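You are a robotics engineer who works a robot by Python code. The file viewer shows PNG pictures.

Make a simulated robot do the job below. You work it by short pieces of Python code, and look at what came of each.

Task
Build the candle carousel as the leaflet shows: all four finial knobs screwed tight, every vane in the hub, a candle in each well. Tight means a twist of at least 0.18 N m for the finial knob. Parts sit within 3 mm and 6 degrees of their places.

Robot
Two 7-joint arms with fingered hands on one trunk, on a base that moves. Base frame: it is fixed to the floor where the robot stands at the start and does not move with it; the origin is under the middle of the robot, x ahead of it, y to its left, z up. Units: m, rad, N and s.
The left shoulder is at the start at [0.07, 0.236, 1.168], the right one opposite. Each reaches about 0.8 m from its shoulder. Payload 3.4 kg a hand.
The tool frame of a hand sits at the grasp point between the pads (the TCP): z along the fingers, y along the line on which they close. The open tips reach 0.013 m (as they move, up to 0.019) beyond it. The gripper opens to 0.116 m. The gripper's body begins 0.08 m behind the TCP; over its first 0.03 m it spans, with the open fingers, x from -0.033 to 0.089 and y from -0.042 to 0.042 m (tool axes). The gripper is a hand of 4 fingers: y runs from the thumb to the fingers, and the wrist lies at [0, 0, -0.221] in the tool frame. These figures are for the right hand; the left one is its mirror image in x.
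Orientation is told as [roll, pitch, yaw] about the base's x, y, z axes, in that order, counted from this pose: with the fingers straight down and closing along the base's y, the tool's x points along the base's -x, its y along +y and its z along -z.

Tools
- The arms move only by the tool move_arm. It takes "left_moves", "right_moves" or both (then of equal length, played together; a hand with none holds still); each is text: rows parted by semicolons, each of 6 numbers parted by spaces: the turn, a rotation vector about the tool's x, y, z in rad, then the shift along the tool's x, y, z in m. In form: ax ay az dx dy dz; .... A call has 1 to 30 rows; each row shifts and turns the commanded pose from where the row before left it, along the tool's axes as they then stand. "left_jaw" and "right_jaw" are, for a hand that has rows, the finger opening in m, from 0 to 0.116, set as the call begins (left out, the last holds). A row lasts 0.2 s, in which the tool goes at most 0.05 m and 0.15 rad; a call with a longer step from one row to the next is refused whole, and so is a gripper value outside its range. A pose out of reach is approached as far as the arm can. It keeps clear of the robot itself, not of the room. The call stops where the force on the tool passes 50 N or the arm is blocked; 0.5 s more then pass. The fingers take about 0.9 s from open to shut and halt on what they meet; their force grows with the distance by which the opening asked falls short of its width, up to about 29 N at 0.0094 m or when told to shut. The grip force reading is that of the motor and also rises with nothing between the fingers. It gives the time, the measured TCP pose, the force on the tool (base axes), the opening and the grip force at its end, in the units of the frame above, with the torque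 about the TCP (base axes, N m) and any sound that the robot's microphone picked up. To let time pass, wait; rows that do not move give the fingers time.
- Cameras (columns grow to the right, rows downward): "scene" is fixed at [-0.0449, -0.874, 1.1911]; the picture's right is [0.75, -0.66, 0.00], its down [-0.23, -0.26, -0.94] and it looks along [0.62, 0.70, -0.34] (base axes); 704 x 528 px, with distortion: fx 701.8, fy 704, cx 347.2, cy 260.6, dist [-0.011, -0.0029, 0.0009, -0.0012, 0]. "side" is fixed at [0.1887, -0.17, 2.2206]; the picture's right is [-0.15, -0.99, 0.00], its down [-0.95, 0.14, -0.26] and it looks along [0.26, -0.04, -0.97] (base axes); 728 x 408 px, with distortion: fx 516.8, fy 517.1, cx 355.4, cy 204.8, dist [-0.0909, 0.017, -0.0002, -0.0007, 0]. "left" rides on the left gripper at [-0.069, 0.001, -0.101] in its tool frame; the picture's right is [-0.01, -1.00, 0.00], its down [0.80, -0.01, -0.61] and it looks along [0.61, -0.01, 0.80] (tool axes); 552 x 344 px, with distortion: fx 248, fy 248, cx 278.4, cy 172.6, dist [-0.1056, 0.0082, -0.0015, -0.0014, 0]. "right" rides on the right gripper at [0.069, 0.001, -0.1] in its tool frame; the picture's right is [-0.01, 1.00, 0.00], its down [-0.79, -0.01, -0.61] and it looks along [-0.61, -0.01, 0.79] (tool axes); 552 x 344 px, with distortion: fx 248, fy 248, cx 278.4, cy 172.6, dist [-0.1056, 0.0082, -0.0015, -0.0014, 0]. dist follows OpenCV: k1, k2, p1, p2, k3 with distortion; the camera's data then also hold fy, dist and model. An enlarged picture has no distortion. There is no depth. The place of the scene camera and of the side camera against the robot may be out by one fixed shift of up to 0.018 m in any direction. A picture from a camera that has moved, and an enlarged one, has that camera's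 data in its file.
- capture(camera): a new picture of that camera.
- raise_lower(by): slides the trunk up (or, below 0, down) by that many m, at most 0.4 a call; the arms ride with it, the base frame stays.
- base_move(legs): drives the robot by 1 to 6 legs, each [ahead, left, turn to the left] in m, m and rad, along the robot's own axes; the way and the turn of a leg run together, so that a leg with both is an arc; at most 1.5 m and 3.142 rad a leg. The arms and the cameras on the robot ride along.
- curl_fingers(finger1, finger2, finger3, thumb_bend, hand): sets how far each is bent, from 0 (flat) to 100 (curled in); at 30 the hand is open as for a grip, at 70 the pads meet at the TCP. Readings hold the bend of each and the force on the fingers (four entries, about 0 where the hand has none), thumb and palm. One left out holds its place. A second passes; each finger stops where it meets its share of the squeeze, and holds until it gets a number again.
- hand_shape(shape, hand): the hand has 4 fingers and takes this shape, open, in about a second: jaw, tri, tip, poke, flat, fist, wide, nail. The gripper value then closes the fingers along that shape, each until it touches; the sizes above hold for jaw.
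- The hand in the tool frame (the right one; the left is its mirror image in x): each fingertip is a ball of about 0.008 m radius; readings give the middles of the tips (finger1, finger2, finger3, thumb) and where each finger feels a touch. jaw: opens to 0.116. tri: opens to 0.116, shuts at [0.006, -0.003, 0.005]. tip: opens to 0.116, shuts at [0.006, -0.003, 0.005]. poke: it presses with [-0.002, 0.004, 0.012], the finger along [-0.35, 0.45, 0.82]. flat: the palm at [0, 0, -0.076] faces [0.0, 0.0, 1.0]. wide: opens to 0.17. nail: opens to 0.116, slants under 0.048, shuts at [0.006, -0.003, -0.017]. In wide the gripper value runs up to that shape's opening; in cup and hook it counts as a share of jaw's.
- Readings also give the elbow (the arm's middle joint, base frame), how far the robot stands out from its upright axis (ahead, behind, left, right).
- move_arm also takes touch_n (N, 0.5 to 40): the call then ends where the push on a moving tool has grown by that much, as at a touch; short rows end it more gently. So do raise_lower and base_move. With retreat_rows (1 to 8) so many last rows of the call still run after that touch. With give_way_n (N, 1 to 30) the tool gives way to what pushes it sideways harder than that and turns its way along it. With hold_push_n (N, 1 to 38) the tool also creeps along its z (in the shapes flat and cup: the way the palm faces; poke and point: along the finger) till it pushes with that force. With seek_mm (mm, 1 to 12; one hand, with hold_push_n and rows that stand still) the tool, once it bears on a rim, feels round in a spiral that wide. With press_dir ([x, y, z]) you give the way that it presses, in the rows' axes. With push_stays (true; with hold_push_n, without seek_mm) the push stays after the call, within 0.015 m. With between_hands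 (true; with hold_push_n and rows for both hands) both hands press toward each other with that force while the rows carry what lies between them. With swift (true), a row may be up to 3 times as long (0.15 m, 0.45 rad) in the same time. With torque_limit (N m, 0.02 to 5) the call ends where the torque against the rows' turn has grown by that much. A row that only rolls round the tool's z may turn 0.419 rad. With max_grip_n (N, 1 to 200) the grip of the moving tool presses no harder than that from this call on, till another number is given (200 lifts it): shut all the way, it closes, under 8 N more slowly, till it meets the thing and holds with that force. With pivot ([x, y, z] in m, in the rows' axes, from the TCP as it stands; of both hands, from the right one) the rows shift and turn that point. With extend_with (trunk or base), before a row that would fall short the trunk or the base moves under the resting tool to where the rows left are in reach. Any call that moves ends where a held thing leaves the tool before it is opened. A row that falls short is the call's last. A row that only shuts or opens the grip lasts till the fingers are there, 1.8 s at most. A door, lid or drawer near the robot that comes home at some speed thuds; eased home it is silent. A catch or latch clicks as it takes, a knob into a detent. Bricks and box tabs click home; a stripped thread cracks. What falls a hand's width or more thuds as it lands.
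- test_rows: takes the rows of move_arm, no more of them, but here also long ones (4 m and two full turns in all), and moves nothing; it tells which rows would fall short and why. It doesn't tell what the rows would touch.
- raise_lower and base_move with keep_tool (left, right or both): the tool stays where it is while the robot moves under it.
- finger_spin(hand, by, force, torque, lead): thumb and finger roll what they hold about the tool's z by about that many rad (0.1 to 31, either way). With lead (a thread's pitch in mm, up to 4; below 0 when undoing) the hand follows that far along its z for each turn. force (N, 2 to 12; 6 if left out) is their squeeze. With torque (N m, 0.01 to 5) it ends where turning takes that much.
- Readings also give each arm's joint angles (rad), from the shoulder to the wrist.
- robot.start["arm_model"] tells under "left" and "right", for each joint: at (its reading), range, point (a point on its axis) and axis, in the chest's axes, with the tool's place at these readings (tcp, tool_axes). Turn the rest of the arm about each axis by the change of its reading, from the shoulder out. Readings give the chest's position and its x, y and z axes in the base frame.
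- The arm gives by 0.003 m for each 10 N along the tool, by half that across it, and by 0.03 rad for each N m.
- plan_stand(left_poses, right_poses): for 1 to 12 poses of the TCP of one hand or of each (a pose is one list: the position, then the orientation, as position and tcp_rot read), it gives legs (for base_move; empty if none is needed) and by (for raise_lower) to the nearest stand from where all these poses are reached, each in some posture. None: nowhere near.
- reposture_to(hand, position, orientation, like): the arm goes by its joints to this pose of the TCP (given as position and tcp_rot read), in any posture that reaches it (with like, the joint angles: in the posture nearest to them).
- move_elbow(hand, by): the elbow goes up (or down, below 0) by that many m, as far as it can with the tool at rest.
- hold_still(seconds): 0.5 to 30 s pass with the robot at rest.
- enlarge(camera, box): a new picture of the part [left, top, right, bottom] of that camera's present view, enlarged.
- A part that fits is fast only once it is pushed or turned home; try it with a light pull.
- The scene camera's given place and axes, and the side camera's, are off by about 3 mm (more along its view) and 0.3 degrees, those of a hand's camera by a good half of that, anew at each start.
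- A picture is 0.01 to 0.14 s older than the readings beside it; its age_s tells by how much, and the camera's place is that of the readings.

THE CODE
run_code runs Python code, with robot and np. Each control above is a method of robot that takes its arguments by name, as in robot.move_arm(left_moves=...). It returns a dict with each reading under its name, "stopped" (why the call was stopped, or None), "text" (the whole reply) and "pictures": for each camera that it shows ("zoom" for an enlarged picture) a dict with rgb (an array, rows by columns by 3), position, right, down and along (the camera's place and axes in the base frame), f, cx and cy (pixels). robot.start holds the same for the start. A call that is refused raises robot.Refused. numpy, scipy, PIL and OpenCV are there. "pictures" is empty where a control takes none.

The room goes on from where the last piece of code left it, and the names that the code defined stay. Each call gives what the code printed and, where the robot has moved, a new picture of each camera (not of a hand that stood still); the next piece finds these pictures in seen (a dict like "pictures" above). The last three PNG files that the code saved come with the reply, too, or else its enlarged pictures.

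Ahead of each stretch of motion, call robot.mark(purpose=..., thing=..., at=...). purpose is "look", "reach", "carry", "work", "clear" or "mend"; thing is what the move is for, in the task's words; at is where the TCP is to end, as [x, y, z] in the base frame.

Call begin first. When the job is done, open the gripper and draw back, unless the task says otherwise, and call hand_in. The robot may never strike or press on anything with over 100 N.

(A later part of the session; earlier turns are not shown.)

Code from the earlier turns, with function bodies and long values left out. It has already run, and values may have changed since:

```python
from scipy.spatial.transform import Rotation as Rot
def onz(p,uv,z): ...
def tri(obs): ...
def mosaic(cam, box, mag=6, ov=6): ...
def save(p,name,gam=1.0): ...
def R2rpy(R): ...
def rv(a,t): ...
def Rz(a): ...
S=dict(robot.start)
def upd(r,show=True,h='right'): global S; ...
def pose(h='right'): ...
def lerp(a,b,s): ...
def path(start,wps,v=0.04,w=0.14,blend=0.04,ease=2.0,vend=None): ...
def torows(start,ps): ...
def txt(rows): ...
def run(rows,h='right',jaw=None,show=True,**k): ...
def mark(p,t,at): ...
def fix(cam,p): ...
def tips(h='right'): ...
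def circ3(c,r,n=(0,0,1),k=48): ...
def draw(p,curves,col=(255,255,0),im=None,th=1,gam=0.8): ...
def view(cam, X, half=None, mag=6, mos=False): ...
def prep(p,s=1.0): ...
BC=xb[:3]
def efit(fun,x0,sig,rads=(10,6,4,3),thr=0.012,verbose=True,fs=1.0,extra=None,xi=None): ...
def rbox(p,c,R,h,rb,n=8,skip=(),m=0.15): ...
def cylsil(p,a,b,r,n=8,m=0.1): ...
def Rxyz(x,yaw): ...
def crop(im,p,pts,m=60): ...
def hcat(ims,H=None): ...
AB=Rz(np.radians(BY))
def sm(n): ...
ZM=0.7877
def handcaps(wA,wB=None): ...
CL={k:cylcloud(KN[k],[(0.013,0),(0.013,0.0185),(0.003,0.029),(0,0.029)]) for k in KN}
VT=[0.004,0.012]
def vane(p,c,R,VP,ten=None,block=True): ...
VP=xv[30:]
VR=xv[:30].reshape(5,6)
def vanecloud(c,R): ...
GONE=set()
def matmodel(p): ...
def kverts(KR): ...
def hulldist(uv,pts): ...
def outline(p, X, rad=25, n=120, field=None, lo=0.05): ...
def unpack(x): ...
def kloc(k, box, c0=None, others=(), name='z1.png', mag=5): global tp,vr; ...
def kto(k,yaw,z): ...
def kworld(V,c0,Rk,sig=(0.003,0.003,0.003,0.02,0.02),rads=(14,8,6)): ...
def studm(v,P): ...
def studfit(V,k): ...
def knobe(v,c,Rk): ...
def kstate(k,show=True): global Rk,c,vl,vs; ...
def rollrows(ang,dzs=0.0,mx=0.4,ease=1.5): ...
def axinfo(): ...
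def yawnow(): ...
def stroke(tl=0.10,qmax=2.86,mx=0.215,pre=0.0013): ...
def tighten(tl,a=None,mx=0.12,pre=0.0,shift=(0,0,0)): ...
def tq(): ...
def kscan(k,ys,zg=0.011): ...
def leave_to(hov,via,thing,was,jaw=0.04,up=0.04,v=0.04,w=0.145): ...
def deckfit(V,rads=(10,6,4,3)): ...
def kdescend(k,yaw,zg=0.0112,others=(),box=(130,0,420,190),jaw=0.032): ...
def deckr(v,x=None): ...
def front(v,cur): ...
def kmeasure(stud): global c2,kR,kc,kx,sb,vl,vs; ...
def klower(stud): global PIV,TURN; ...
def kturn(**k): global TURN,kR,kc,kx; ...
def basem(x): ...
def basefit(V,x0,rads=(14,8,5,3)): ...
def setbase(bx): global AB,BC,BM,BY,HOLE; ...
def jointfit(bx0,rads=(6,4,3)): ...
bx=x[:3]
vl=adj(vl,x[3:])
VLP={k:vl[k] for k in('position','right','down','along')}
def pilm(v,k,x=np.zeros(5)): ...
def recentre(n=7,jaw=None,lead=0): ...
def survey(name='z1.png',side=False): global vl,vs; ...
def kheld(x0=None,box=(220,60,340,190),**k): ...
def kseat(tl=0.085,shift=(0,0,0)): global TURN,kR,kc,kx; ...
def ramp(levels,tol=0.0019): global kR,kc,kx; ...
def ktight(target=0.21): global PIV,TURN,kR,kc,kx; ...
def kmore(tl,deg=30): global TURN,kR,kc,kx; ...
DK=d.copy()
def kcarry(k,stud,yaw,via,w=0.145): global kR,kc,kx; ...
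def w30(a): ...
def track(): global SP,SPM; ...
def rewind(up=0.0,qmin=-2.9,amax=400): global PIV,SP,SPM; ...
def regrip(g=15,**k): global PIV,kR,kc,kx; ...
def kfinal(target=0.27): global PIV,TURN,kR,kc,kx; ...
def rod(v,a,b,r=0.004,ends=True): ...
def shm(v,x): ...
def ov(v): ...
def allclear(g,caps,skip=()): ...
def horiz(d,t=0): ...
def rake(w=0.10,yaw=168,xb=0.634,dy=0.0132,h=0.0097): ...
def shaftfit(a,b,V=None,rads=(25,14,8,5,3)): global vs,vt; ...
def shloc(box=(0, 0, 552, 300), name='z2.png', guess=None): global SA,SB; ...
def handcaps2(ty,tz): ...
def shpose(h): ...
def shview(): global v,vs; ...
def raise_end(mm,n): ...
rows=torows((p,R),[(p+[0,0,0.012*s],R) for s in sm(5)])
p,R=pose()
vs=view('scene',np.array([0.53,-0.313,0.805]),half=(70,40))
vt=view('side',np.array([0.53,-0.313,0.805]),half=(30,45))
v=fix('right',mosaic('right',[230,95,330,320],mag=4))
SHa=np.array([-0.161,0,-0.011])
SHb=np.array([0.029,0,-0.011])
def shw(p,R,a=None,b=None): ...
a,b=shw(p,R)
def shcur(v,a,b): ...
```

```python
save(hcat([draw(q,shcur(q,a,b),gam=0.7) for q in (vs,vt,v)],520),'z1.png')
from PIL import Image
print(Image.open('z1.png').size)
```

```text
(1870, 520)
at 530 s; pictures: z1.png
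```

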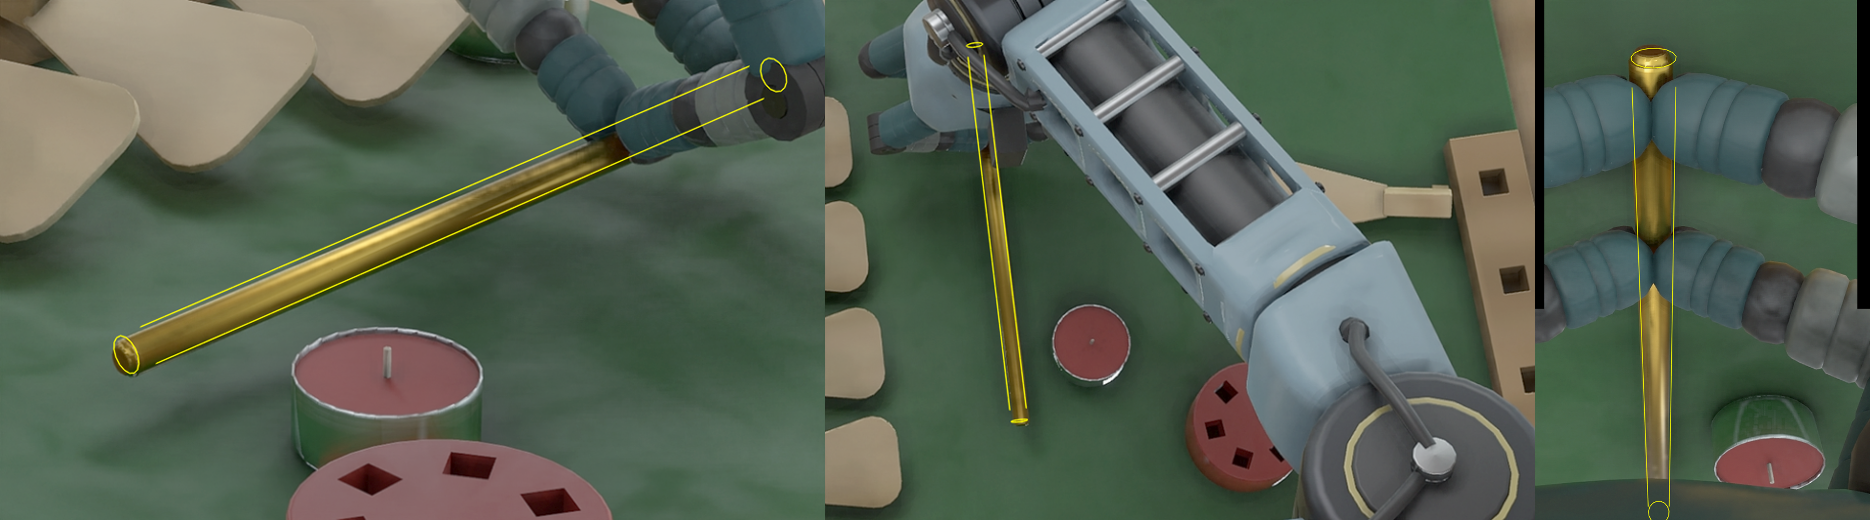

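```python
print(CL.keys())
print(DK,BC,bx)
p,R=pose()
Rh=horiz(114)
C=DK[:3].copy()
hov=(np.r_[C[:2],0.978]-Rh@SHa,Rh); print(hov[0])
mid=lerp((p,R),hov,0.62)
wps=[(p+[0,0,0.07],R,0.03),(np.array([0.615,-0.17,1.10]),mid[1],0.08),(hov[0]+[0.01,-0.04,0.012],Rh,0.03),hov]
ps=path((p,R),wps,v=0.036,w=0.125); rows=torows((p,R),ps); print(len(rows))
for q in ps: 
    a,b=shw(*q); print(np.round(q[0],3),'bottom',np.round(a,3),'dist to centre',round(np.linalg.norm(a[:2]-C[:2]),3))
print(robot.test_rows(right_moves=txt(rows[:30]))['text'])
```

```text
dict_keys(['k0', 'k1', 'k2', 'k3', 'cA', 'cB', 'cC', 'cD', 'hub', 'cr0', 'cr2', 'shaft', 'v0', 'v1', 'v2', 'v3', 'v4'])
[ 0.5637  0.107   0.9292 -0.0009 -0.0004 -0.0006] [0.5639 0.1071 0.8007] [-0.0013  0.0064  0.0293]
[0.5592 0.1171 1.139 ]
24
[ 0.612 -0.316  0.811] bottom [ 0.451 -0.309  0.814] dist to centre 0.431
[ 0.612 -0.316  0.835] bottom [ 0.451 -0.309  0.838] dist to centre 0.431
[ 0.612 -0.312  0.87 ] bottom [ 0.451 -0.309  0.87 ] dist to centre 0.431
[ 0.613 -0.3    0.896] bottom [ 0.452 -0.31   0.887] dist to centre 0.432
[ 0.613 -0.287  0.915] bottom [ 0.454 -0.31   0.897] dist to centre 0.431
[ 0.613 -0.275  0.934] bottom [ 0.458 -0.309  0.906] dist to centre 0.429
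[ 0.613 -0.263  0.954] bottom [ 0.463 -0.306  0.915] dist to centre 0.425
[ 0.614 -0.251  0.973] bottom [ 0.469 -0.303  0.923] dist to centre 0.42
[ 0.614 -0.238  0.993] bottom [ 0.477 -0.298  0.931] dist to centre 0.414
[ 0.614 -0.226  1.012] bottom [ 0.486 -0.291  0.939] dist to centre 0.406
[ 0.614 -0.214  1.031] bottom [ 0.496 -0.283  0.947] dist to centre 0.396
[ 0.614 -0.2    1.05 ] bottom [ 0.506 -0.272  0.954] dist to centre 0.383
[ 0.613 -0.185  1.068] bottom [ 0.516 -0.257  0.961] dist to centre 0.367
[ 0.612 -0.166  1.084] bottom [ 0.527 -0.238  0.967] dist to centre 0.347
[ 0.609 -0.144  1.098] bottom [ 0.536 -0.213  0.971] dist to centre 0.321
[ 0.605 -0.118  1.109] bottom [ 0.544 -0.182  0.974] dist to centre 0.29
[ 0.6   -0.086  1.117] bottom [ 0.551 -0.145  0.975] dist to centre 0.252
[ 0.593 -0.053  1.124] bottom [ 0.557 -0.103  0.975] dist to centre 0.21
[ 0.587 -0.019  1.131] bottom [ 0.562 -0.06   0.977] dist to centre 0.167
[0.581 0.015 1.138] bottom [ 0.567 -0.016  0.981] dist to centre 0.123
[0.574 0.049 1.145] bottom [0.571 0.029 0.985] dist to centre 0.078
[0.567 0.084 1.148] bottom [0.571 0.073 0.987] dist to centre 0.035
[0.562 0.106 1.142] bottom [0.566 0.096 0.981] dist to centre 0.011
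[0.559 0.117 1.139] bottom [0.564 0.107 0.978] dist to centre 0.0
every row is in reach
right fingertips at the last pose, as now bent (base frame): [[0.574, 0.105, 1.158], [0.574, 0.104, 1.12], [0.56, 0.099, 1.12], [0.56, 0.098, 1.158]]
at 530 s; pictures: scene, side
```

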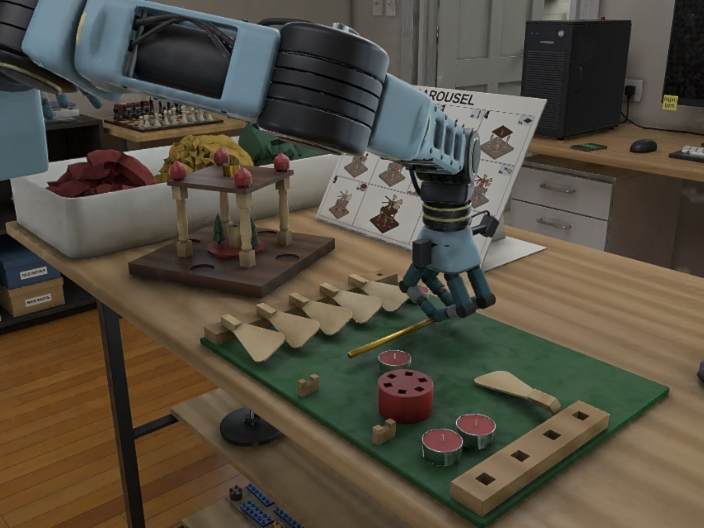

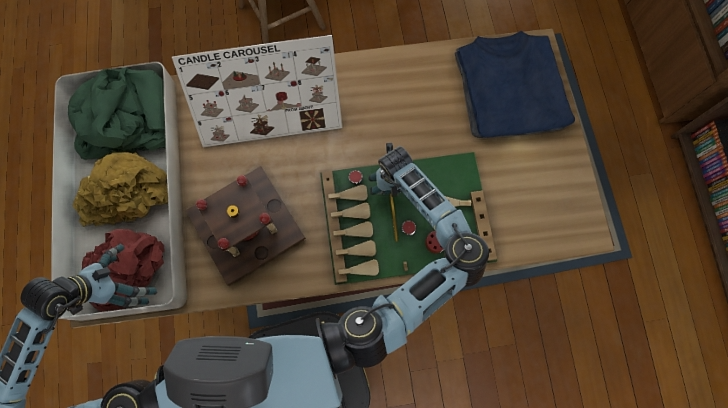

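```python
GONE.add('shaft')
mark('carry','shaft',hov[0])
run(rows); tips(); print(S['right_touch'],S['right_joint angles'])
p,R=pose(); a,b=shw(p,R)
vs=view('scene',C+[0,0,0.08],half=(60,105),mag=5); prep(vs)
vl=view('left',C+[0,0,0.08],half=(70,110),mag=4); vl['blur']=1.5; vl.update(VLP); prep(vl,1.5)
save(hcat([draw(q,shcur(q,a,b)+deckr(q),gam=0.7) for q in (vs,vl)],900),'z1.png')
```

```text
t 533.6 stop: stopped in row 17 (right hand): the held thing left the tool; the commanded pose is now the measured one | p [0.6083, -0.1395, 1.0992] rpy [ -41.9   55.5 -140.1] F [-0.3, -0.7, -0.2] M [0.06, 0.0, -0.01] w 0.0 g 13.8
   >> right joints allow a turn about the tool's z of: [5.411, -0.524] / heard: thud / stopped in row 17 (right hand): the held thing left the tool; the commanded pose is now the measured one
tips tool [[0.0192, 0.0049, -0.0198], [-0.0191, 0.0062, -0.0186], [-0.0188, -0.0048, -0.0189], [0.0184, -0.0055, -0.0187]] forces [0.0, 0.0, 0.0, 0.0, 0.0, 0.0]
Traceback (most recent call last):
  File "code182", line 3, in <module>
    run(rows); tips(); print(S['right_touch'],S['right_joint angles'])
                             ~^^^^^^^^^^^^^^^
KeyError: 'right_touch'
at 534 s; pictures: scene, right, side
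```

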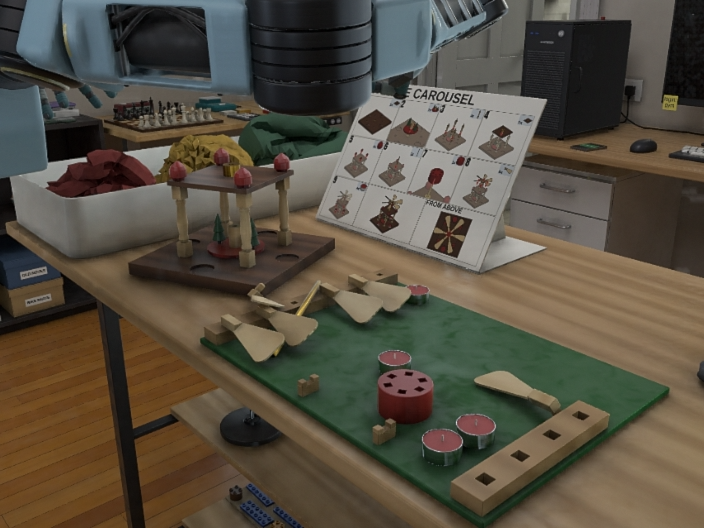

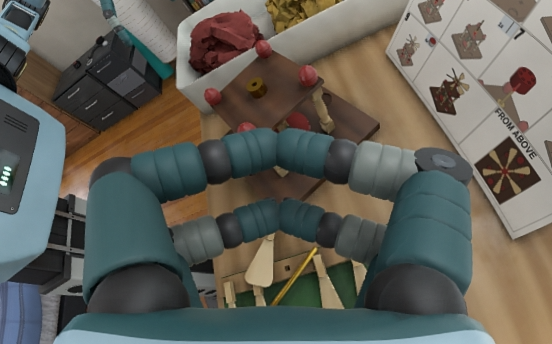

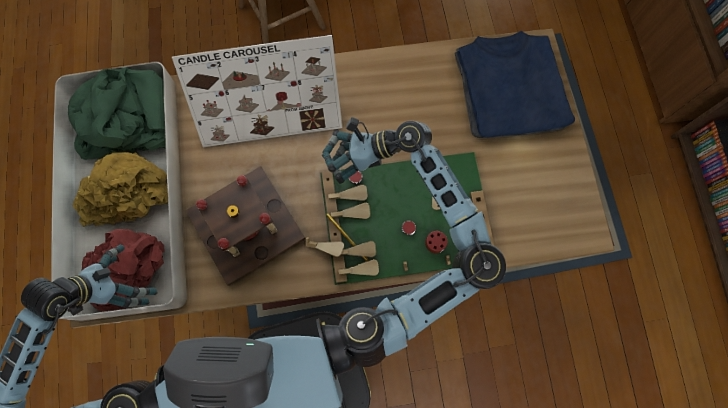

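```python
upd(robot.hold_still(seconds=1.0))
X=np.array([0.48,-0.15,0.80])
vs=view('scene',X,half=(115,65)); prep(vs)
vt=view('side',X,half=(60,65)); prep(vt)
save((255*(vs['rgb']/255.)**0.7).astype(np.uint8),'z1.png'); save((255*(vt['rgb']/255.)**0.7).astype(np.uint8),'z2.png')
vl=view('left',X,half=(70,70)); vl['blur']=1.5; vl.update(VLP); prep(vl,1.5); save((255*(vl['rgb']/255.)**0.7).astype(np.uint8),'z3.png')
```

```text
t 534.9 stop: None | p [0.6091, -0.1399, 1.0988] rpy [ -41.6   55.  -140.3] F [-0.2, 0.0, 0.1] M [0.01, 0.01, 0.02] w 0.0 g 14.1
at 535 s; pictures: scene, side, z1.png, z2.png, z3.png
```

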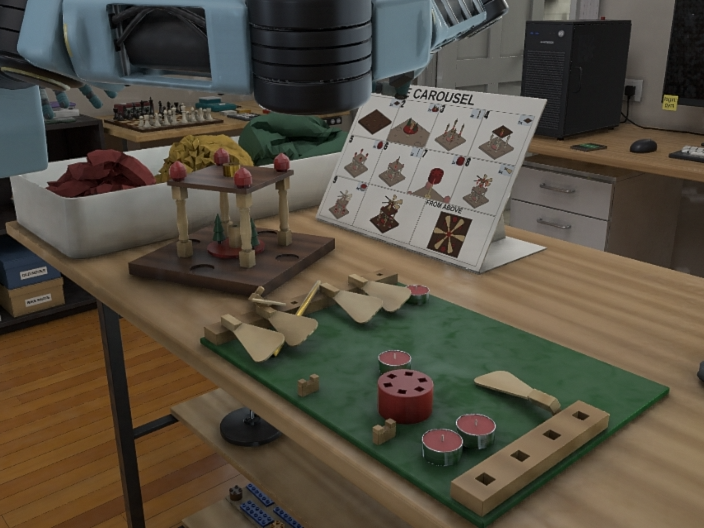

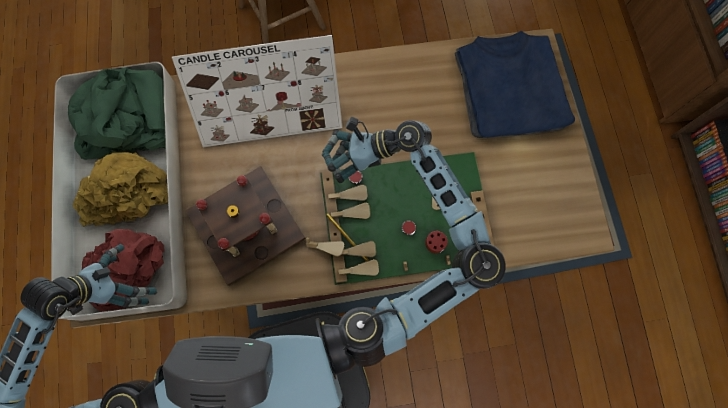

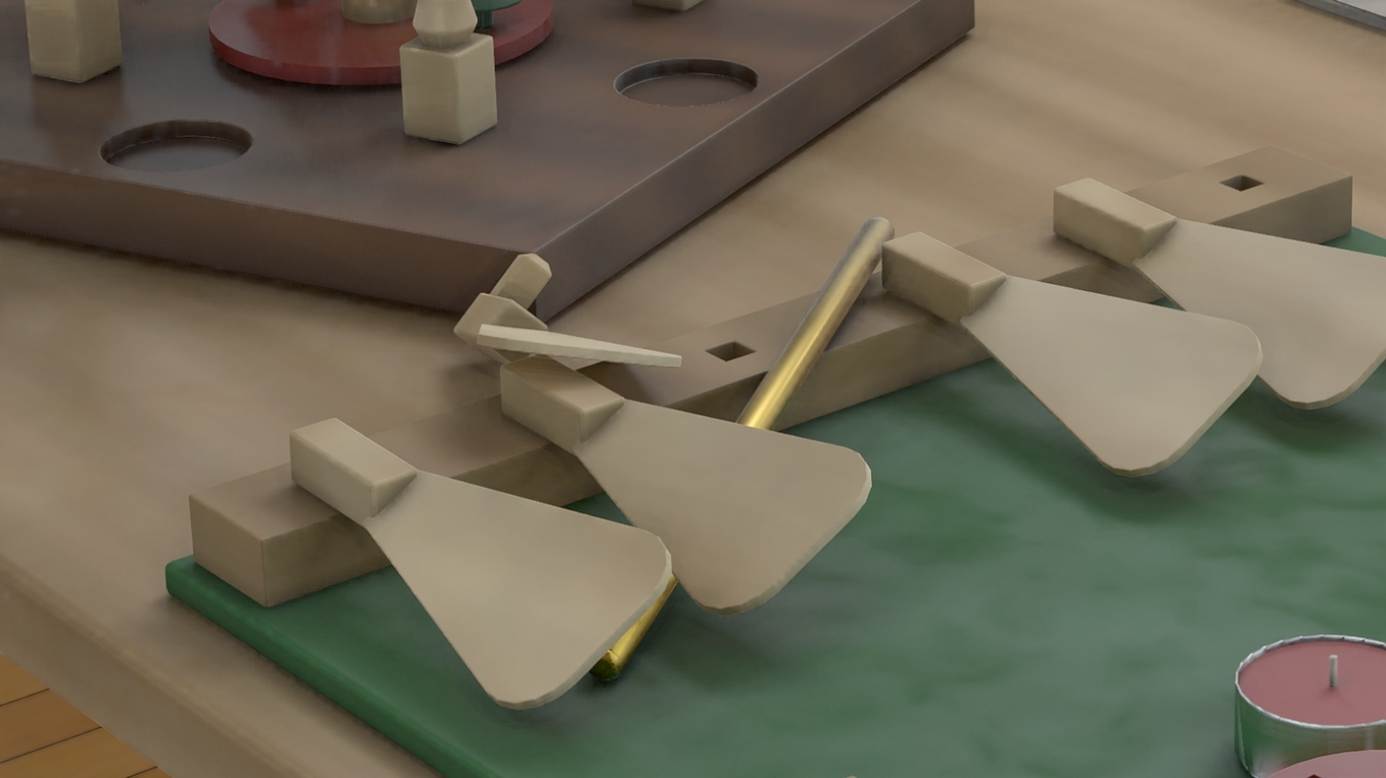

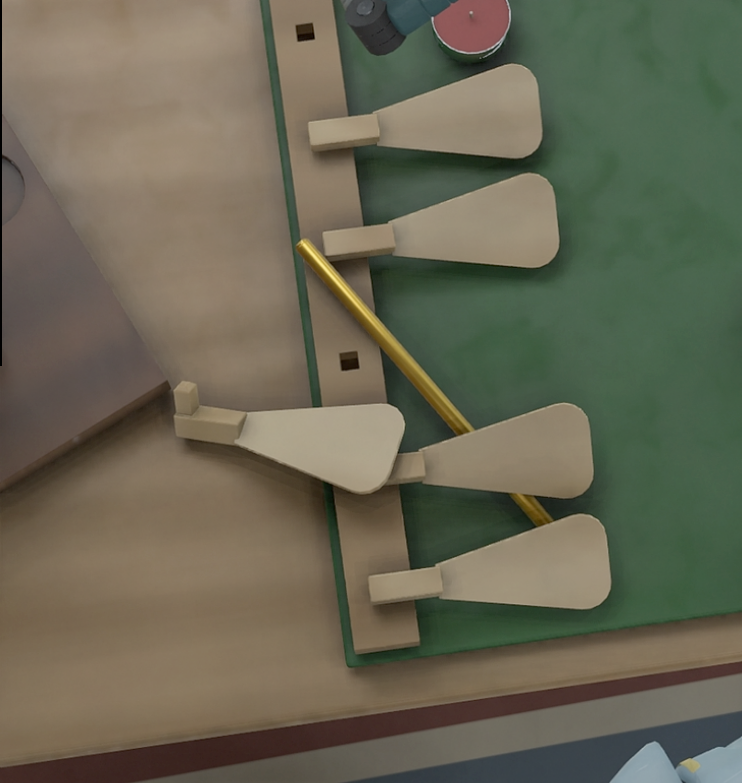

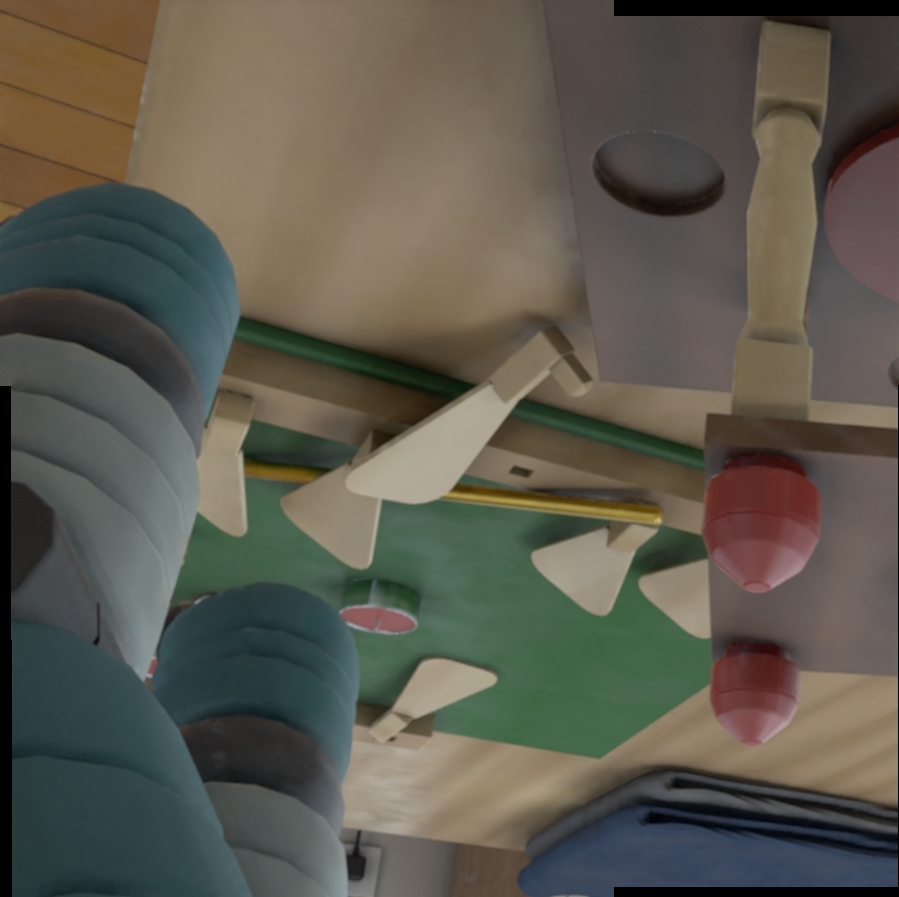

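```python
e1,r=tri([(vs,(878,225)),(vt,(301,244))]); print(e1,r)
e0=onz(vs,(604,668),ZM+0.004); e0=np.ravel(e0); print(e0,np.linalg.norm(e1-e0))
def shends(x): 
    u=np.array([np.cos(x[3])*np.cos(x[4]),np.sin(x[3])*np.cos(x[4]),np.sin(x[4])]); return x[:3]-0.19*u,x[:3].copy()
u=(e1-e0)/np.linalg.norm(e1-e0); x0=np.r_[e1,np.arctan2(u[1],u[0]),np.arcsin(u[2])]
def shm(v,x,rng):
    a,b=shends(x); u=(b-a)/0.19; cur=[]
    for s0,s1 in rng: cur+=cylsil(v,a+u*s0,a+u*s1,0.004,n=14,m=0.02)
    return cur
F=lambda x:[(vs,shm(vs,x,[(0.003,0.025),(0.105,0.185)])),(vt,shm(vt,x,[(0.016,0.028),(0.075,0.187)]))]
xs=efit(F,x0,[0.001,0.001,0.003,0.02,0.02],rads=(8,5,3),extra=lambda x:[(shends(x)[0][2]-ZM-0.0039)/0.0005])
SA,SB=shends(xs); print(SA,SB,np.degrees(xs[3:]))
# loose vane 2 by hand-picked points
pts={'ten':[(vs,(532,264)),(vt,(186,390)),(vl,(581,385))]}
print(tri(pts['ten']))
for i in (0,1,3,4):
    f=lambda x:[(v,vane(v,x[:3],Rxyz(x[3:],-90.4),VP)) for v in(vs,vt)]
    x=efit(f,VR[i],[0.002]*3+[0.03]*3,rads=(8,5,3),verbose=False); print(i,np.round(1000*(x-VR[i])[:3],1),np.round(np.degrees((x-VR[i])[3:]),1))
GONE.add('v2')
save(hcat([draw(v,shcur(v,SA,SB)+matmodel(v),gam=0.7) for v in(vs,vt)],650),'z1.png')
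```

```text
[ 0.5515 -0.1285  0.8154] [0. 0.]
[ 0.3941 -0.233   0.7917] 0.19036417119931284
fit n 89 med|r| 0.3 inl 0.92 x [ 0.5518 -0.1286  0.8142  0.577   0.1215] sd [0.0008 0.0006 0.0004 0.0016 0.0029]
[ 0.3938 -0.2315  0.7912] [ 0.5518 -0.1286  0.8142] [33.0596  6.9587]
(array([ 0.4945, -0.0649,  0.8006]), array([0.0009, 0.0012, 0.0011]))
0 [-0.3 -0.1  0.1] [ 0.1 -0.2  0.1]
1 [-0.2  0.2 -0.4] [-1.9  0.5 -1.7]
3 [-0.  0. -0.] [0.1 0.6 0.1]
4 [-0.2 -0.1 -0.1] [-0.6  2.2 -0.1]
at 535 s; pictures: z1.png
```

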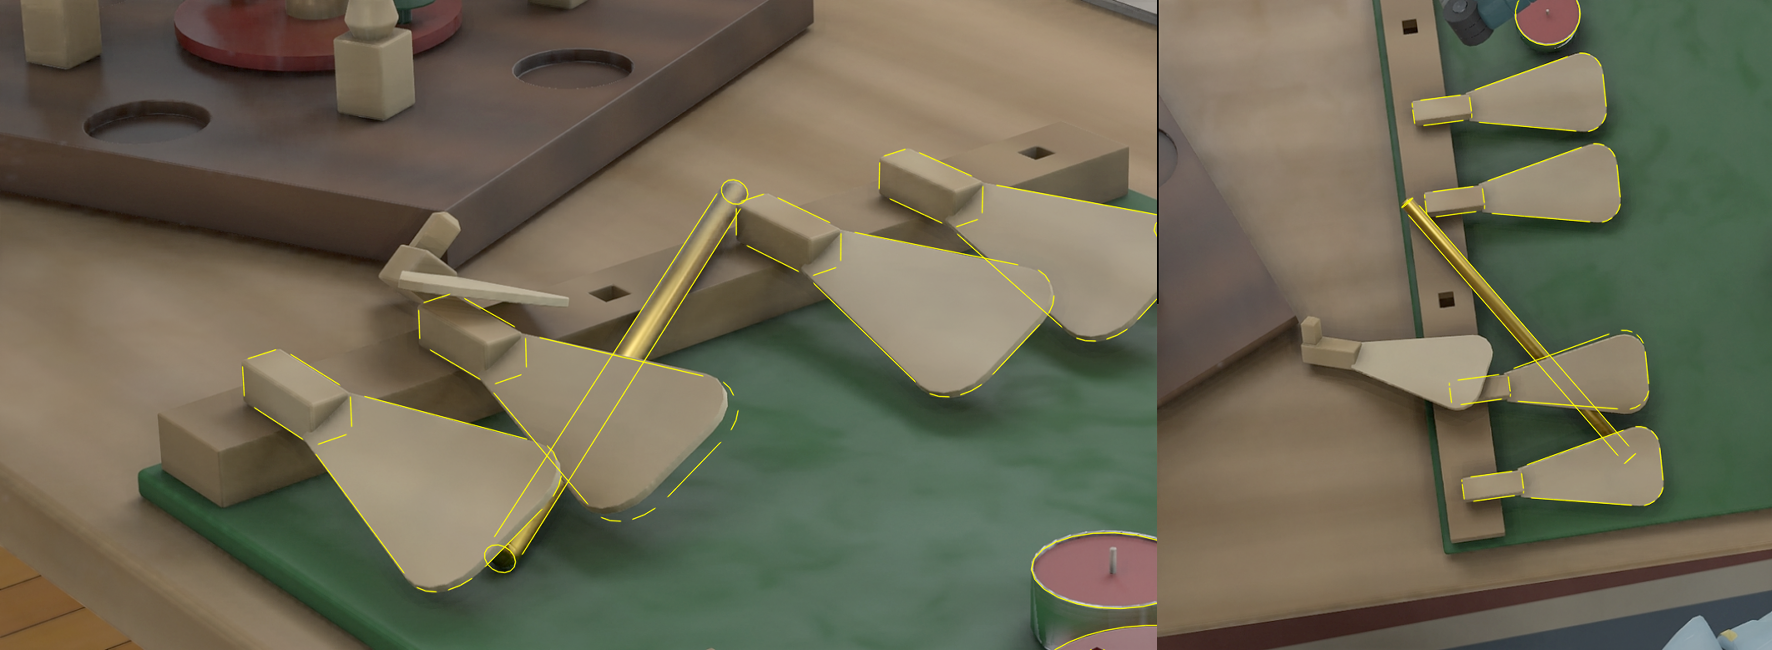

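```python
def vpose(x,R0): return x[:3],Rot.from_rotvec(x[3:]).as_matrix()@R0
def vanefit(V,c0,R0,rads=(20,12,8,5,3),sp=0.004,sr=0.1,verbose=True,ten=VT):
    x=efit(lambda x:[(v,vane(v,*vpose(x,R0),VP,ten)) for v in V],np.r_[c0,0,0,0],[sp]*3+[sr]*3,rads=rads,verbose=verbose); return vpose(x,R0)
tt=np.array([0.4945,-0.0649,0.8006])
bt,r=tri([(vt,(393,449)),(vl,(385,497))]); print(bt,r)
br,r=tri([(vt,(240,428)),(vl,(512,398))]); print(br,r)
ex=(bt-br)/np.linalg.norm(bt-br); w=br-tt; w-=ex*(w@ex); zz=w/np.linalg.norm(w); R0=np.c_[ex,np.cross(zz,ex),zz]; c0=tt+zz*0.012
print(R0,c0)
V2=vanefit([vs,vt,vl],c0,R0); print(V2)
save(hcat([crop(draw(v,vane(v,*V2,VP,VT),gam=0.7),b) if False else draw(v,vane(v,*V2,VP,VT),gam=0.7)[b[1]:b[3],b[0]:b[2]] for v,b in((vs,(420,200,720,420)),(vt,(150,340,450,540)),(vl,(320,300,620,540)))],440),'z1.png')
X=np.array([0.545,-0.49,0.80])
vs2=view('scene',X,half=(70,45)); prep(vs2); vt2=view('side',X,half=(40,30)); prep(vt2)
save(hcat([(255*(q['rgb']/255.)**0.7).astype(np.uint8) for q in (vs2,vt2)],540),'z2.png'); print(vs2['rgb'].shape,vt2['rgb'].shape)
```

```text
[ 0.4482 -0.1572  0.8215] [0.0001 0.0001]
[ 0.4743 -0.0881  0.7999] [0.002 0.002]
[[-0.3394 -0.5165 -0.7862]
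 [-0.8979  0.427   0.107 ]
 [ 0.2804  0.7422 -0.6087]] [ 0.4851 -0.0636  0.7933]
fit n 282 med|r| 0.52 inl 0.84 x [ 0.486  -0.0645  0.7927 -0.0677 -0.0898  0.0362] sd [0.0001 0.0001 0.0001 0.0019 0.0035 0.0018]
(array([ 0.486 , -0.0645,  0.7927]), array([[-0.3335, -0.5956, -0.7307],
       [-0.89  ,  0.4545,  0.0358],
       [ 0.3108,  0.6623, -0.6817]]))
(540, 848, 3) (418, 745, 3)
at 535 s; pictures: z1.png, z2.png
```

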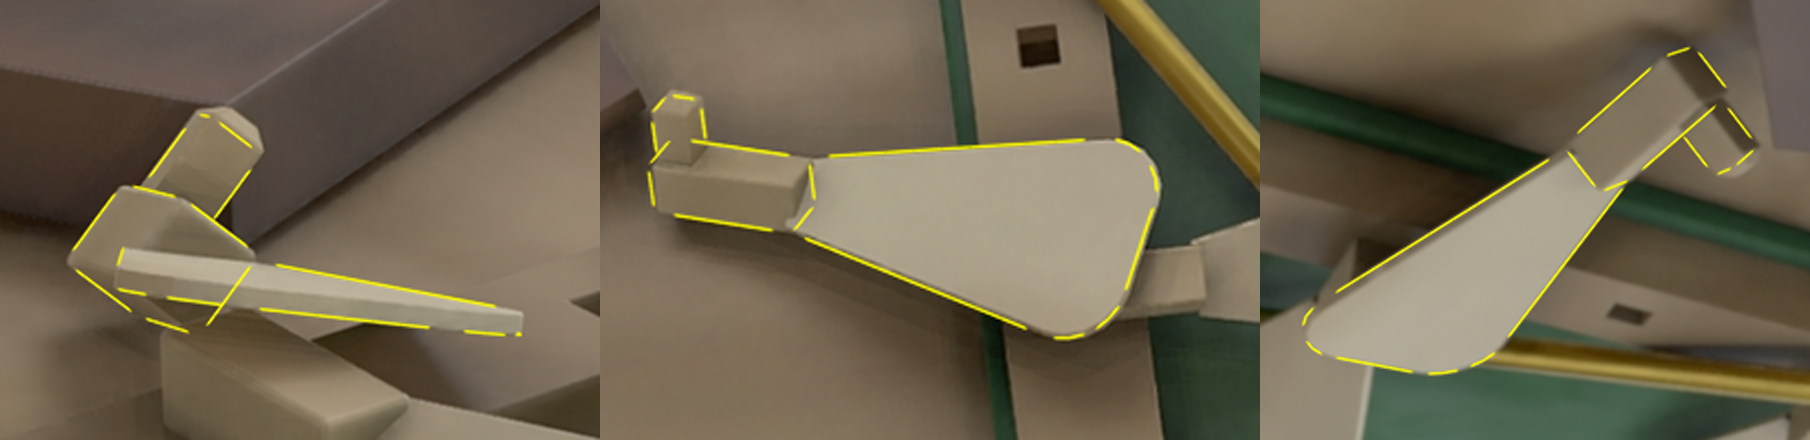

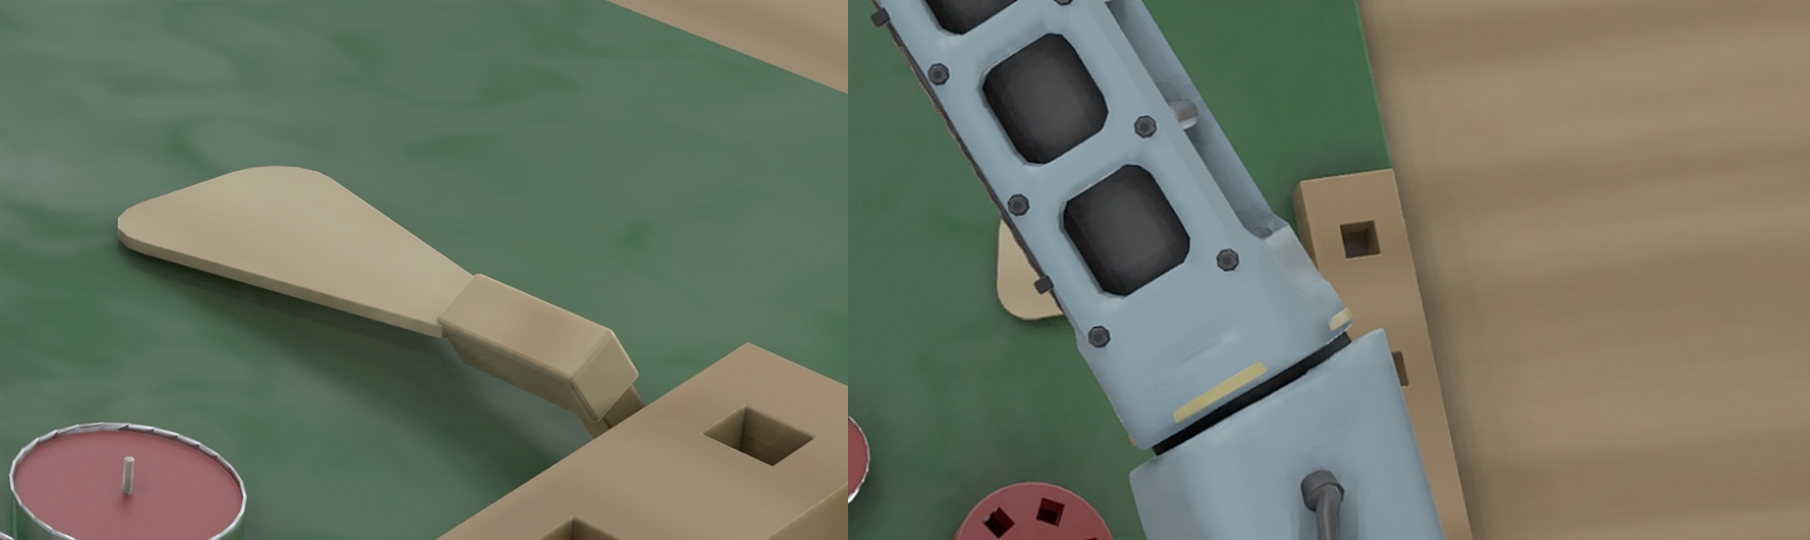

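```python
def rackm(v,x): return rbox(v,np.array([x[0],x[1],(x[2]+ZM)/2]),Rz(x[3]),[x[4],x[5],(x[2]-ZM)/2],0.0005,n=30,m=0.03)
RK=efit(lambda x:[(v,rackm(v,x)) for v in(vs,vt)],[0.5226,-0.1436,0.804,np.radians(-0.5),0.16,0.014],[0.001,0.001,0.001,0.003,0.005,0.003],rads=(14,8,5,3))
def gridbox(c,R,h,d=0.002):
    P=[]
    for a in range(3):
        b,e=[k for k in range(3) if k!=a]
        B,E=np.meshgrid(np.linspace(-h[b],h[b],max(2,int(2*h[b]/d)+1)),np.linspace(-h[e],h[e],max(2,int(2*h[e]/d)+1)))
        for s in(-1,1):
            q=np.zeros((B.size,3)); q[:,a]=s*h[a]; q[:,b]=B.ravel(); q[:,e]=E.ravel(); P.append(q)
    return c+np.vstack(P)@R.T
CL['rack']=gridbox(np.array([RK[0],RK[1],(RK[2]+ZM)/2]),Rz(RK[3]),[RK[4],RK[5],(RK[2]-ZM)/2])
VR[1]+=[-0.0002,0.0002,-0.0004,np.radians(-1.9),np.radians(0.5),np.radians(-1.7)]
CL['v1']=vanecloud(VR[1,:3],Rxyz(VR[1,3:],-90.4))
def tencloud(c,R): return gridbox(c-R[:,2]*0.0068,R,[0.004,0.004,0.0068])
CL['w2']=np.vstack([vanecloud(*V2),tencloud(*V2)])
CL['base']=gridbox(BC-[0,0,0.0095],AB,[0.125,0.125,0.0095],0.004)
u=(SB-SA)/0.19
def shgrasp(s,roll,dep=0.005):
    z0=np.array([0,0,-1.]); z0-=u*(u@z0); z0/=np.linalg.norm(z0); z=rv(u,np.radians(roll))@z0; R=np.c_[u,np.cross(z,u),z]
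    return SA+u*s-z*dep,R
for s in np.arange(0.105,0.165,0.005):
    print(round(s,3),[(roll,)+allclear(shgrasp(s,roll),handcaps(0.012))[0] for roll in(-30,-20,-10,0,10,20,30)])
save(draw(vs,rackm(vs,RK),gam=0.7),'z1.png')
```

```text
fit n 267 med|r| 0.22 inl 0.92 x [ 0.5225 -0.1429  0.8033 -0.0082  0.1606  0.015 ] sd [0.0001 0.0001 0.0001 0.0006 0.0001 0.0001]
0.105 [(-30, 'v1', -10.8), (-20, 'w2', -10.5), (-10, 'w2', -9.1), (0, 'w2', -6.4), (10, 'rack', -3.1), (20, 'v1', -1.6), (30, 'v1', -0.5)]
0.11 [(-30, 'v1', -10.8), (-20, 'w2', -10.0), (-10, 'w2', -8.9), (0, 'w2', -8.9), (10, 'w2', -5.3), (20, 'w2', -1.6), (30, 'w2', 1.4)]
0.115 [(-30, 'w2', -10.4), (-20, 'w2', -9.8), (-10, 'w2', -8.4), (0, 'w2', -8.1), (10, 'w2', -6.1), (20, 'w2', -4.1), (30, 'w2', -1.7)]
0.12 [(-30, 'w2', -10.8), (-20, 'w2', -8.6), (-10, 'w2', -8.3), (0, 'w2', -7.6), (10, 'w2', -7.1), (20, 'w2', -5.5), (30, 'w2', -2.5)]
0.125 [(-30, 'w2', -11.0), (-20, 'w2', -9.3), (-10, 'w2', -7.5), (0, 'w2', -7.2), (10, 'w2', -7.2), (20, 'w2', -4.3), (30, 'rack', -3.1)]
0.13 [(-30, 'w2', -9.8), (-20, 'w2', -9.3), (-10, 'rack', -7.5), (0, 'w2', -6.2), (10, 'w2', -4.4), (20, 'rack', -4.6), (30, 'rack', -5.6)]
0.135 [(-30, 'w2', -8.7), (-20, 'rack', -8.1), (-10, 'rack', -7.8), (0, 'rack', -6.4), (10, 'rack', -4.1), (20, 'rack', -6.4), (30, 'rack', -7.6)]
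0.14 [(-30, 'w2', -8.3), (-20, 'rack', -7.8), (-10, 'rack', -7.6), (0, 'rack', -5.8), (10, 'rack', -3.7), (20, 'v3', -7.2), (30, 'v3', -7.8)]
0.145 [(-30, 'rack', -8.1), (-20, 'rack', -8.4), (-10, 'rack', -7.3), (0, 'rack', -5.3), (10, 'v3', -6.7), (20, 'v3', -7.5), (30, 'v3', -8.4)]
0.15 [(-30, 'rack', -8.3), (-20, 'rack', -7.9), (-10, 'rack', -6.7), (0, 'v3', -8.1), (10, 'v3', -8.1), (20, 'v3', -7.8), (30, 'v3', -8.5)]
0.155 [(-30, 'rack', -7.9), (-20, 'rack', -7.9), (-10, 'v3', -6.6), (0, 'v3', -8.2), (10, 'v3', -6.7), (20, 'v3', -7.5), (30, 'v3', -8.3)]
0.16 [(-30, 'rack', -8.0), (-20, 'rack', -8.3), (-10, 'v3', -6.5), (0, 'v3', -8.2), (10, 'v3', -6.8), (20, 'v3', -7.7), (30, 'v3', -7.5)]
0.165 [(-30, 'rack', -8.0), (-20, 'rack', -7.4), (-10, 'v3', -6.4), (0, 'v3', -8.2), (10, 'v3', -8.4), (20, 'v3', -8.0), (30, 'v3', -7.4)]
at 535 s; pictures: z1.png
```

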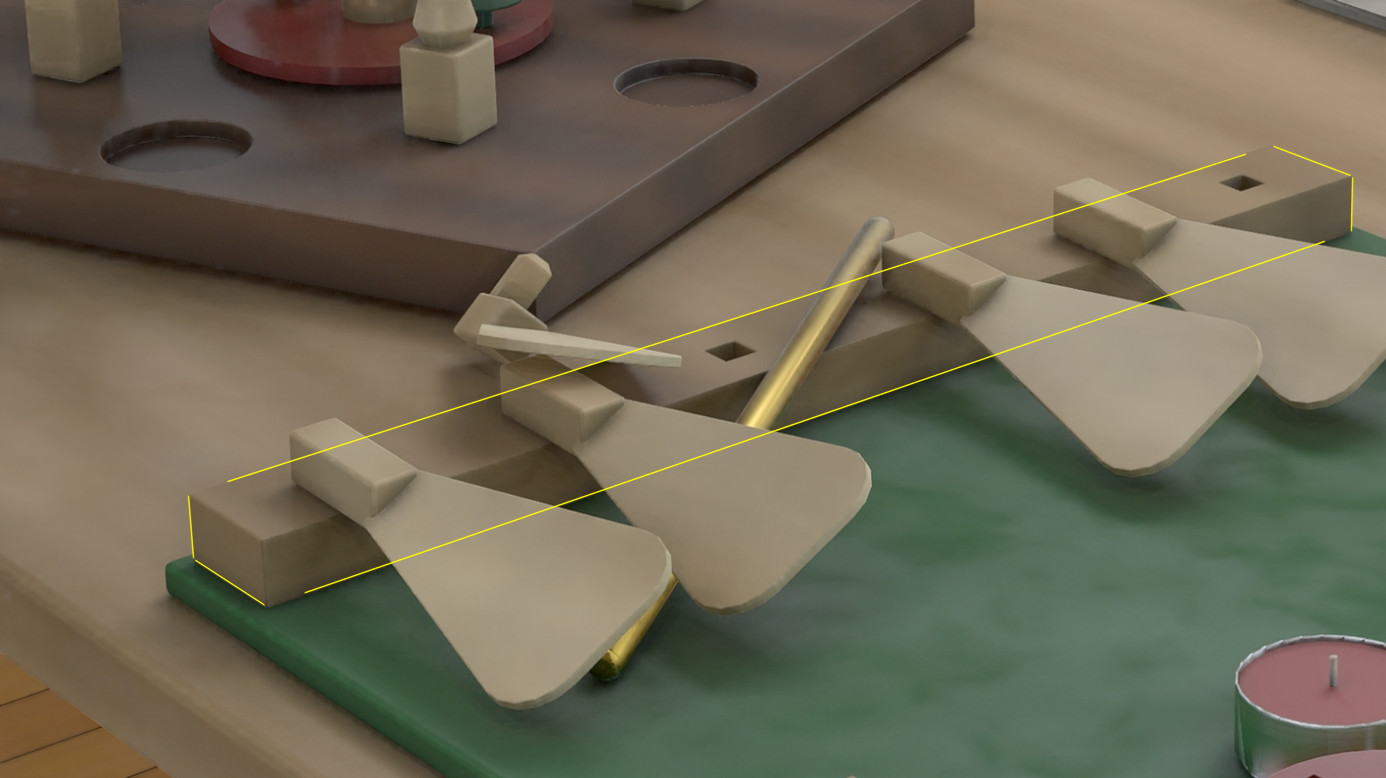

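```python
def matclear(g,caps): return min(min((g[0]+g[1]@a)[2],(g[0]+g[1]@b)[2])-r for a,b,r in caps)-ZM
for w in (0.008,0.016):
    print('w',w)
    for s in np.arange(0.102,0.128,0.004):
        print(round(s,3),[(roll,)+allclear(shgrasp(s,roll),handcaps(w))[0] for roll in(20,25,30,35,40,45)])
g=shgrasp(0.11,32); print(g, np.degrees(R2rpy(g[1])), matclear(g,handcaps(0.016)), allclear(g,handcaps(0.016)))
```

```text
w 0.008
0.102 [(20, 'v1', -3.8), (25, 'v1', -3.2), (30, 'v1', -2.6), (35, 'v1', -2.2), (40, 'v1', -1.7), (45, 'v3', -1.7)]
0.106 [(20, 'rack', -1.3), (25, 'rack', -0.4), (30, 'rack', 0.5), (35, 'rack', 1.4), (40, 'v3', -1.9), (45, 'v3', -4.3)]
0.11 [(20, 'rack', -0.9), (25, 'rack', 0.1), (30, 'rack', 1.0), (35, 'v3', 0.5), (40, 'v3', -3.7), (45, 'v3', -6.9)]
0.114 [(20, 'w2', -2.4), (25, 'w2', -1.1), (30, 'w2', 0.1), (35, 'v3', -0.7), (40, 'v3', -4.9), (45, 'v3', -8.9)]
0.118 [(20, 'w2', -4.2), (25, 'w2', -2.6), (30, 'w2', -1.1), (35, 'v3', -2.1), (40, 'v3', -6.3), (45, 'v3', -10.2)]
0.122 [(20, 'w2', -3.9), (25, 'w2', -2.5), (30, 'rack', -2.8), (35, 'rack', -3.4), (40, 'v3', -7.7), (45, 'v3', -11.3)]
0.126 [(20, 'rack', -4.0), (25, 'rack', -4.6), (30, 'rack', -5.1), (35, 'rack', -5.5), (40, 'v3', -8.7), (45, 'v3', -10.7)]
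w 0.016
0.102 [(20, 'v1', -4.9), (25, 'v1', -4.1), (30, 'v1', -3.8), (35, 'v1', -3.4), (40, 'v1', -2.7), (45, 'v3', -3.9)]
0.106 [(20, 'v1', -1.1), (25, 'v1', -0.7), (30, 'v1', -0.1), (35, 'v3', 0.1), (40, 'v3', -4.1), (45, 'v3', -6.6)]
0.11 [(20, 'w2', -2.8), (25, 'w2', -1.0), (30, 'w2', 0.5), (35, 'v3', -1.3), (40, 'v3', -5.7), (45, 'v3', -9.3)]
0.114 [(20, 'w2', -4.3), (25, 'w2', -3.5), (30, 'w2', -2.5), (35, 'v3', -2.5), (40, 'v3', -6.9), (45, 'v3', -10.6)]
0.118 [(20, 'w2', -6.9), (25, 'w2', -5.4), (30, 'w2', -3.9), (35, 'v3', -3.7), (40, 'v3', -8.0), (45, 'v3', -10.5)]
0.122 [(20, 'w2', -6.8), (25, 'w2', -5.4), (30, 'w2', -4.1), (35, 'v3', -5.1), (40, 'v3', -9.4), (45, 'v3', -10.9)]
0.126 [(20, 'w2', -5.5), (25, 'w2', -4.2), (30, 'w2', -3.1), (35, 'v3', -6.4), (40, 'v3', -10.3), (45, 'v3', -10.8)]
(array([ 0.4863, -0.1745,  0.8087]), array([[ 0.8319,  0.5164, -0.203 ],
       [ 0.5415, -0.6757,  0.5002],
       [ 0.1212, -0.526 , -0.8418]])) [ -69.7838  -63.1723 -149.6625] -0.0023897314768100975 [('w2', 0.8), ('v3', 1.5), ('rack', 3.5)]
at 535 s; pictures: none, as the robot has not moved
```

```python
OA=np.array([0.0188,0.0003,0.0047])
def shg1(s,th,roll,up=0.0):
    _,R=shgrasp(s,roll); n=-R[:,2].copy(); R=rv(R[:,1],np.radians(th))@R
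    return SA+u*s+n*up-R@OA,R
g=shg1(0.157,25,0); print(g[1], 'pair B above axis', np.linalg.norm(np.cross(g[0]+g[1]@[-0.019,0,0.005]-SA,u)), 'wrist',g[0]-0.221*g[1][:,2])
def hc(wA,wB=None):
    c=handcaps(wA,wB); return [(a,b,0.008 if abs(r-0.0085)<1e-6 else r) for a,b,r in c]
for th in (25,-25):
  print('th',th)
  for s in (0.15,0.153,0.156,0.159,0.162):
    for roll in (-5,0,5):
        g=shg1(s,th,roll,0.001); print(s,roll,allclear(g,hc(0.014)),allclear(g,hc(0.006,0.0))[:2])
```

```text
[[ 0.7111  0.5455  0.4436]
 [ 0.4628 -0.8381  0.2887]
 [ 0.5293 -0.     -0.8484]] pair B above axis 0.01624963215937966 wrist [ 0.4107 -0.2201  0.9918]
th 25
0.15 -5 [('w2', -10.3), ('rack', -8.8), ('v1', -6.5)] [('w2', -11.0), ('rack', -8.6)]
0.15 0 [('w2', -8.8), ('rack', -7.7), ('v1', -4.5)] [('w2', -9.3), ('rack', -8.4)]
0.15 5 [('w2', -8.8), ('rack', -7.3), ('v1', -1.5)] [('w2', -8.8), ('rack', -7.4)]
0.153 -5 [('w2', -10.4), ('rack', -8.8), ('v1', -4.0)] [('w2', -9.9), ('rack', -9.2)]
0.153 0 [('w2', -8.9), ('rack', -7.8), ('v1', -2.3)] [('w2', -9.1), ('rack', -8.1)]
0.153 5 [('w2', -8.6), ('rack', -7.1), ('v1', 0.4)] [('w2', -8.7), ('rack', -7.8)]
0.156 -5 [('w2', -9.0), ('rack', -8.5), ('v1', -1.6)] [('w2', -9.3), ('rack', -9.1)]
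0.156 0 [('w2', -8.4), ('rack', -7.1), ('v1', 0.0)] [('w2', -8.3), ('rack', -7.6)]
0.156 5 [('w2', -8.6), ('rack', -7.2), ('v1', 2.5)] [('w2', -8.5), ('rack', -7.7)]
0.159 -5 [('rack', -9.0), ('w2', -8.5), ('v1', 0.8)] [('rack', -8.5), ('w2', -8.1)]
0.159 0 [('w2', -8.7), ('rack', -7.1), ('v3', 1.4)] [('w2', -8.5), ('rack', -7.5)]
0.159 5 [('w2', -8.9), ('rack', -7.9), ('v3', 0.9)] [('w2', -7.4), ('rack', -7.2)]
0.162 -5 [('rack', -9.0), ('w2', -8.5), ('v3', -0.8)] [('rack', -8.6), ('w2', -8.3)]
0.162 0 [('w2', -8.6), ('rack', -7.2), ('v3', -1.0)] [('rack', -7.5), ('w2', -6.9)]
0.162 5 [('rack', -7.4), ('w2', -6.6), ('v3', -1.5)] [('rack', -7.3), ('w2', -5.0)]
th -25
0.15 -5 [('rack', -2.6), ('w2', 2.5), ('v3', 4.4)] [('rack', -2.2), ('v3', 5.7)]
0.15 0 [('rack', -1.3), ('v3', 2.6), ('w2', 4.1)] [('rack', -1.2), ('v3', 3.4)]
0.15 5 [('rack', -0.9), ('v3', 0.1), ('w2', 5.6)] [('rack', -2.1), ('v3', 1.1)]
0.153 -5 [('rack', -2.3), ('v3', 2.4), ('w2', 4.8)] [('rack', -1.9), ('v3', 3.8)]
0.153 0 [('rack', -0.9), ('v3', 0.8), ('w2', 6.0)] [('rack', -0.9), ('v3', 2.3)]
0.153 5 [('rack', -1.5), ('v3', -1.0), ('w2', 7.4)] [('rack', -1.8), ('v3', 0.2)]
0.156 -5 [('rack', -1.8), ('v3', 0.5), ('w2', 6.9)] [('rack', -1.5), ('v3', 2.0)]
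0.156 0 [('v3', -1.0), ('rack', -0.5), ('w2', 8.3)] [('rack', -0.5), ('v3', 0.5)]
0.156 5 [('v3', -2.8), ('rack', -1.7), ('w2', 9.5)] [('rack', -1.4), ('v3', -1.1)]
0.159 -5 [('rack', -1.5), ('v3', -1.4), ('w2', 9.3)] [('rack', -1.2), ('v3', -0.0)]
0.159 0 [('v3', -2.9), ('rack', -0.2), ('w2', 10.5)] [('v3', -1.3), ('rack', -0.2)]
0.159 5 [('v3', -4.4), ('rack', -1.5), ('w2', 11.8)] [('v3', -2.6), ('rack', -1.1)]
0.162 -5 [('v3', -3.4), ('rack', -1.1), ('w2', 11.6)] [('v3', -1.9), ('rack', -0.8)]
0.162 0 [('v3', -4.7), ('rack', 0.1), ('w2', 12.9)] [('v3', -3.0), ('rack', 0.2)]
0.162 5 [('v3', -5.7), ('rack', -1.1), ('w2', 14.1)] [('v3', -4.4), ('rack', -0.7)]
at 535 s; pictures: none, as the robot has not moved
```

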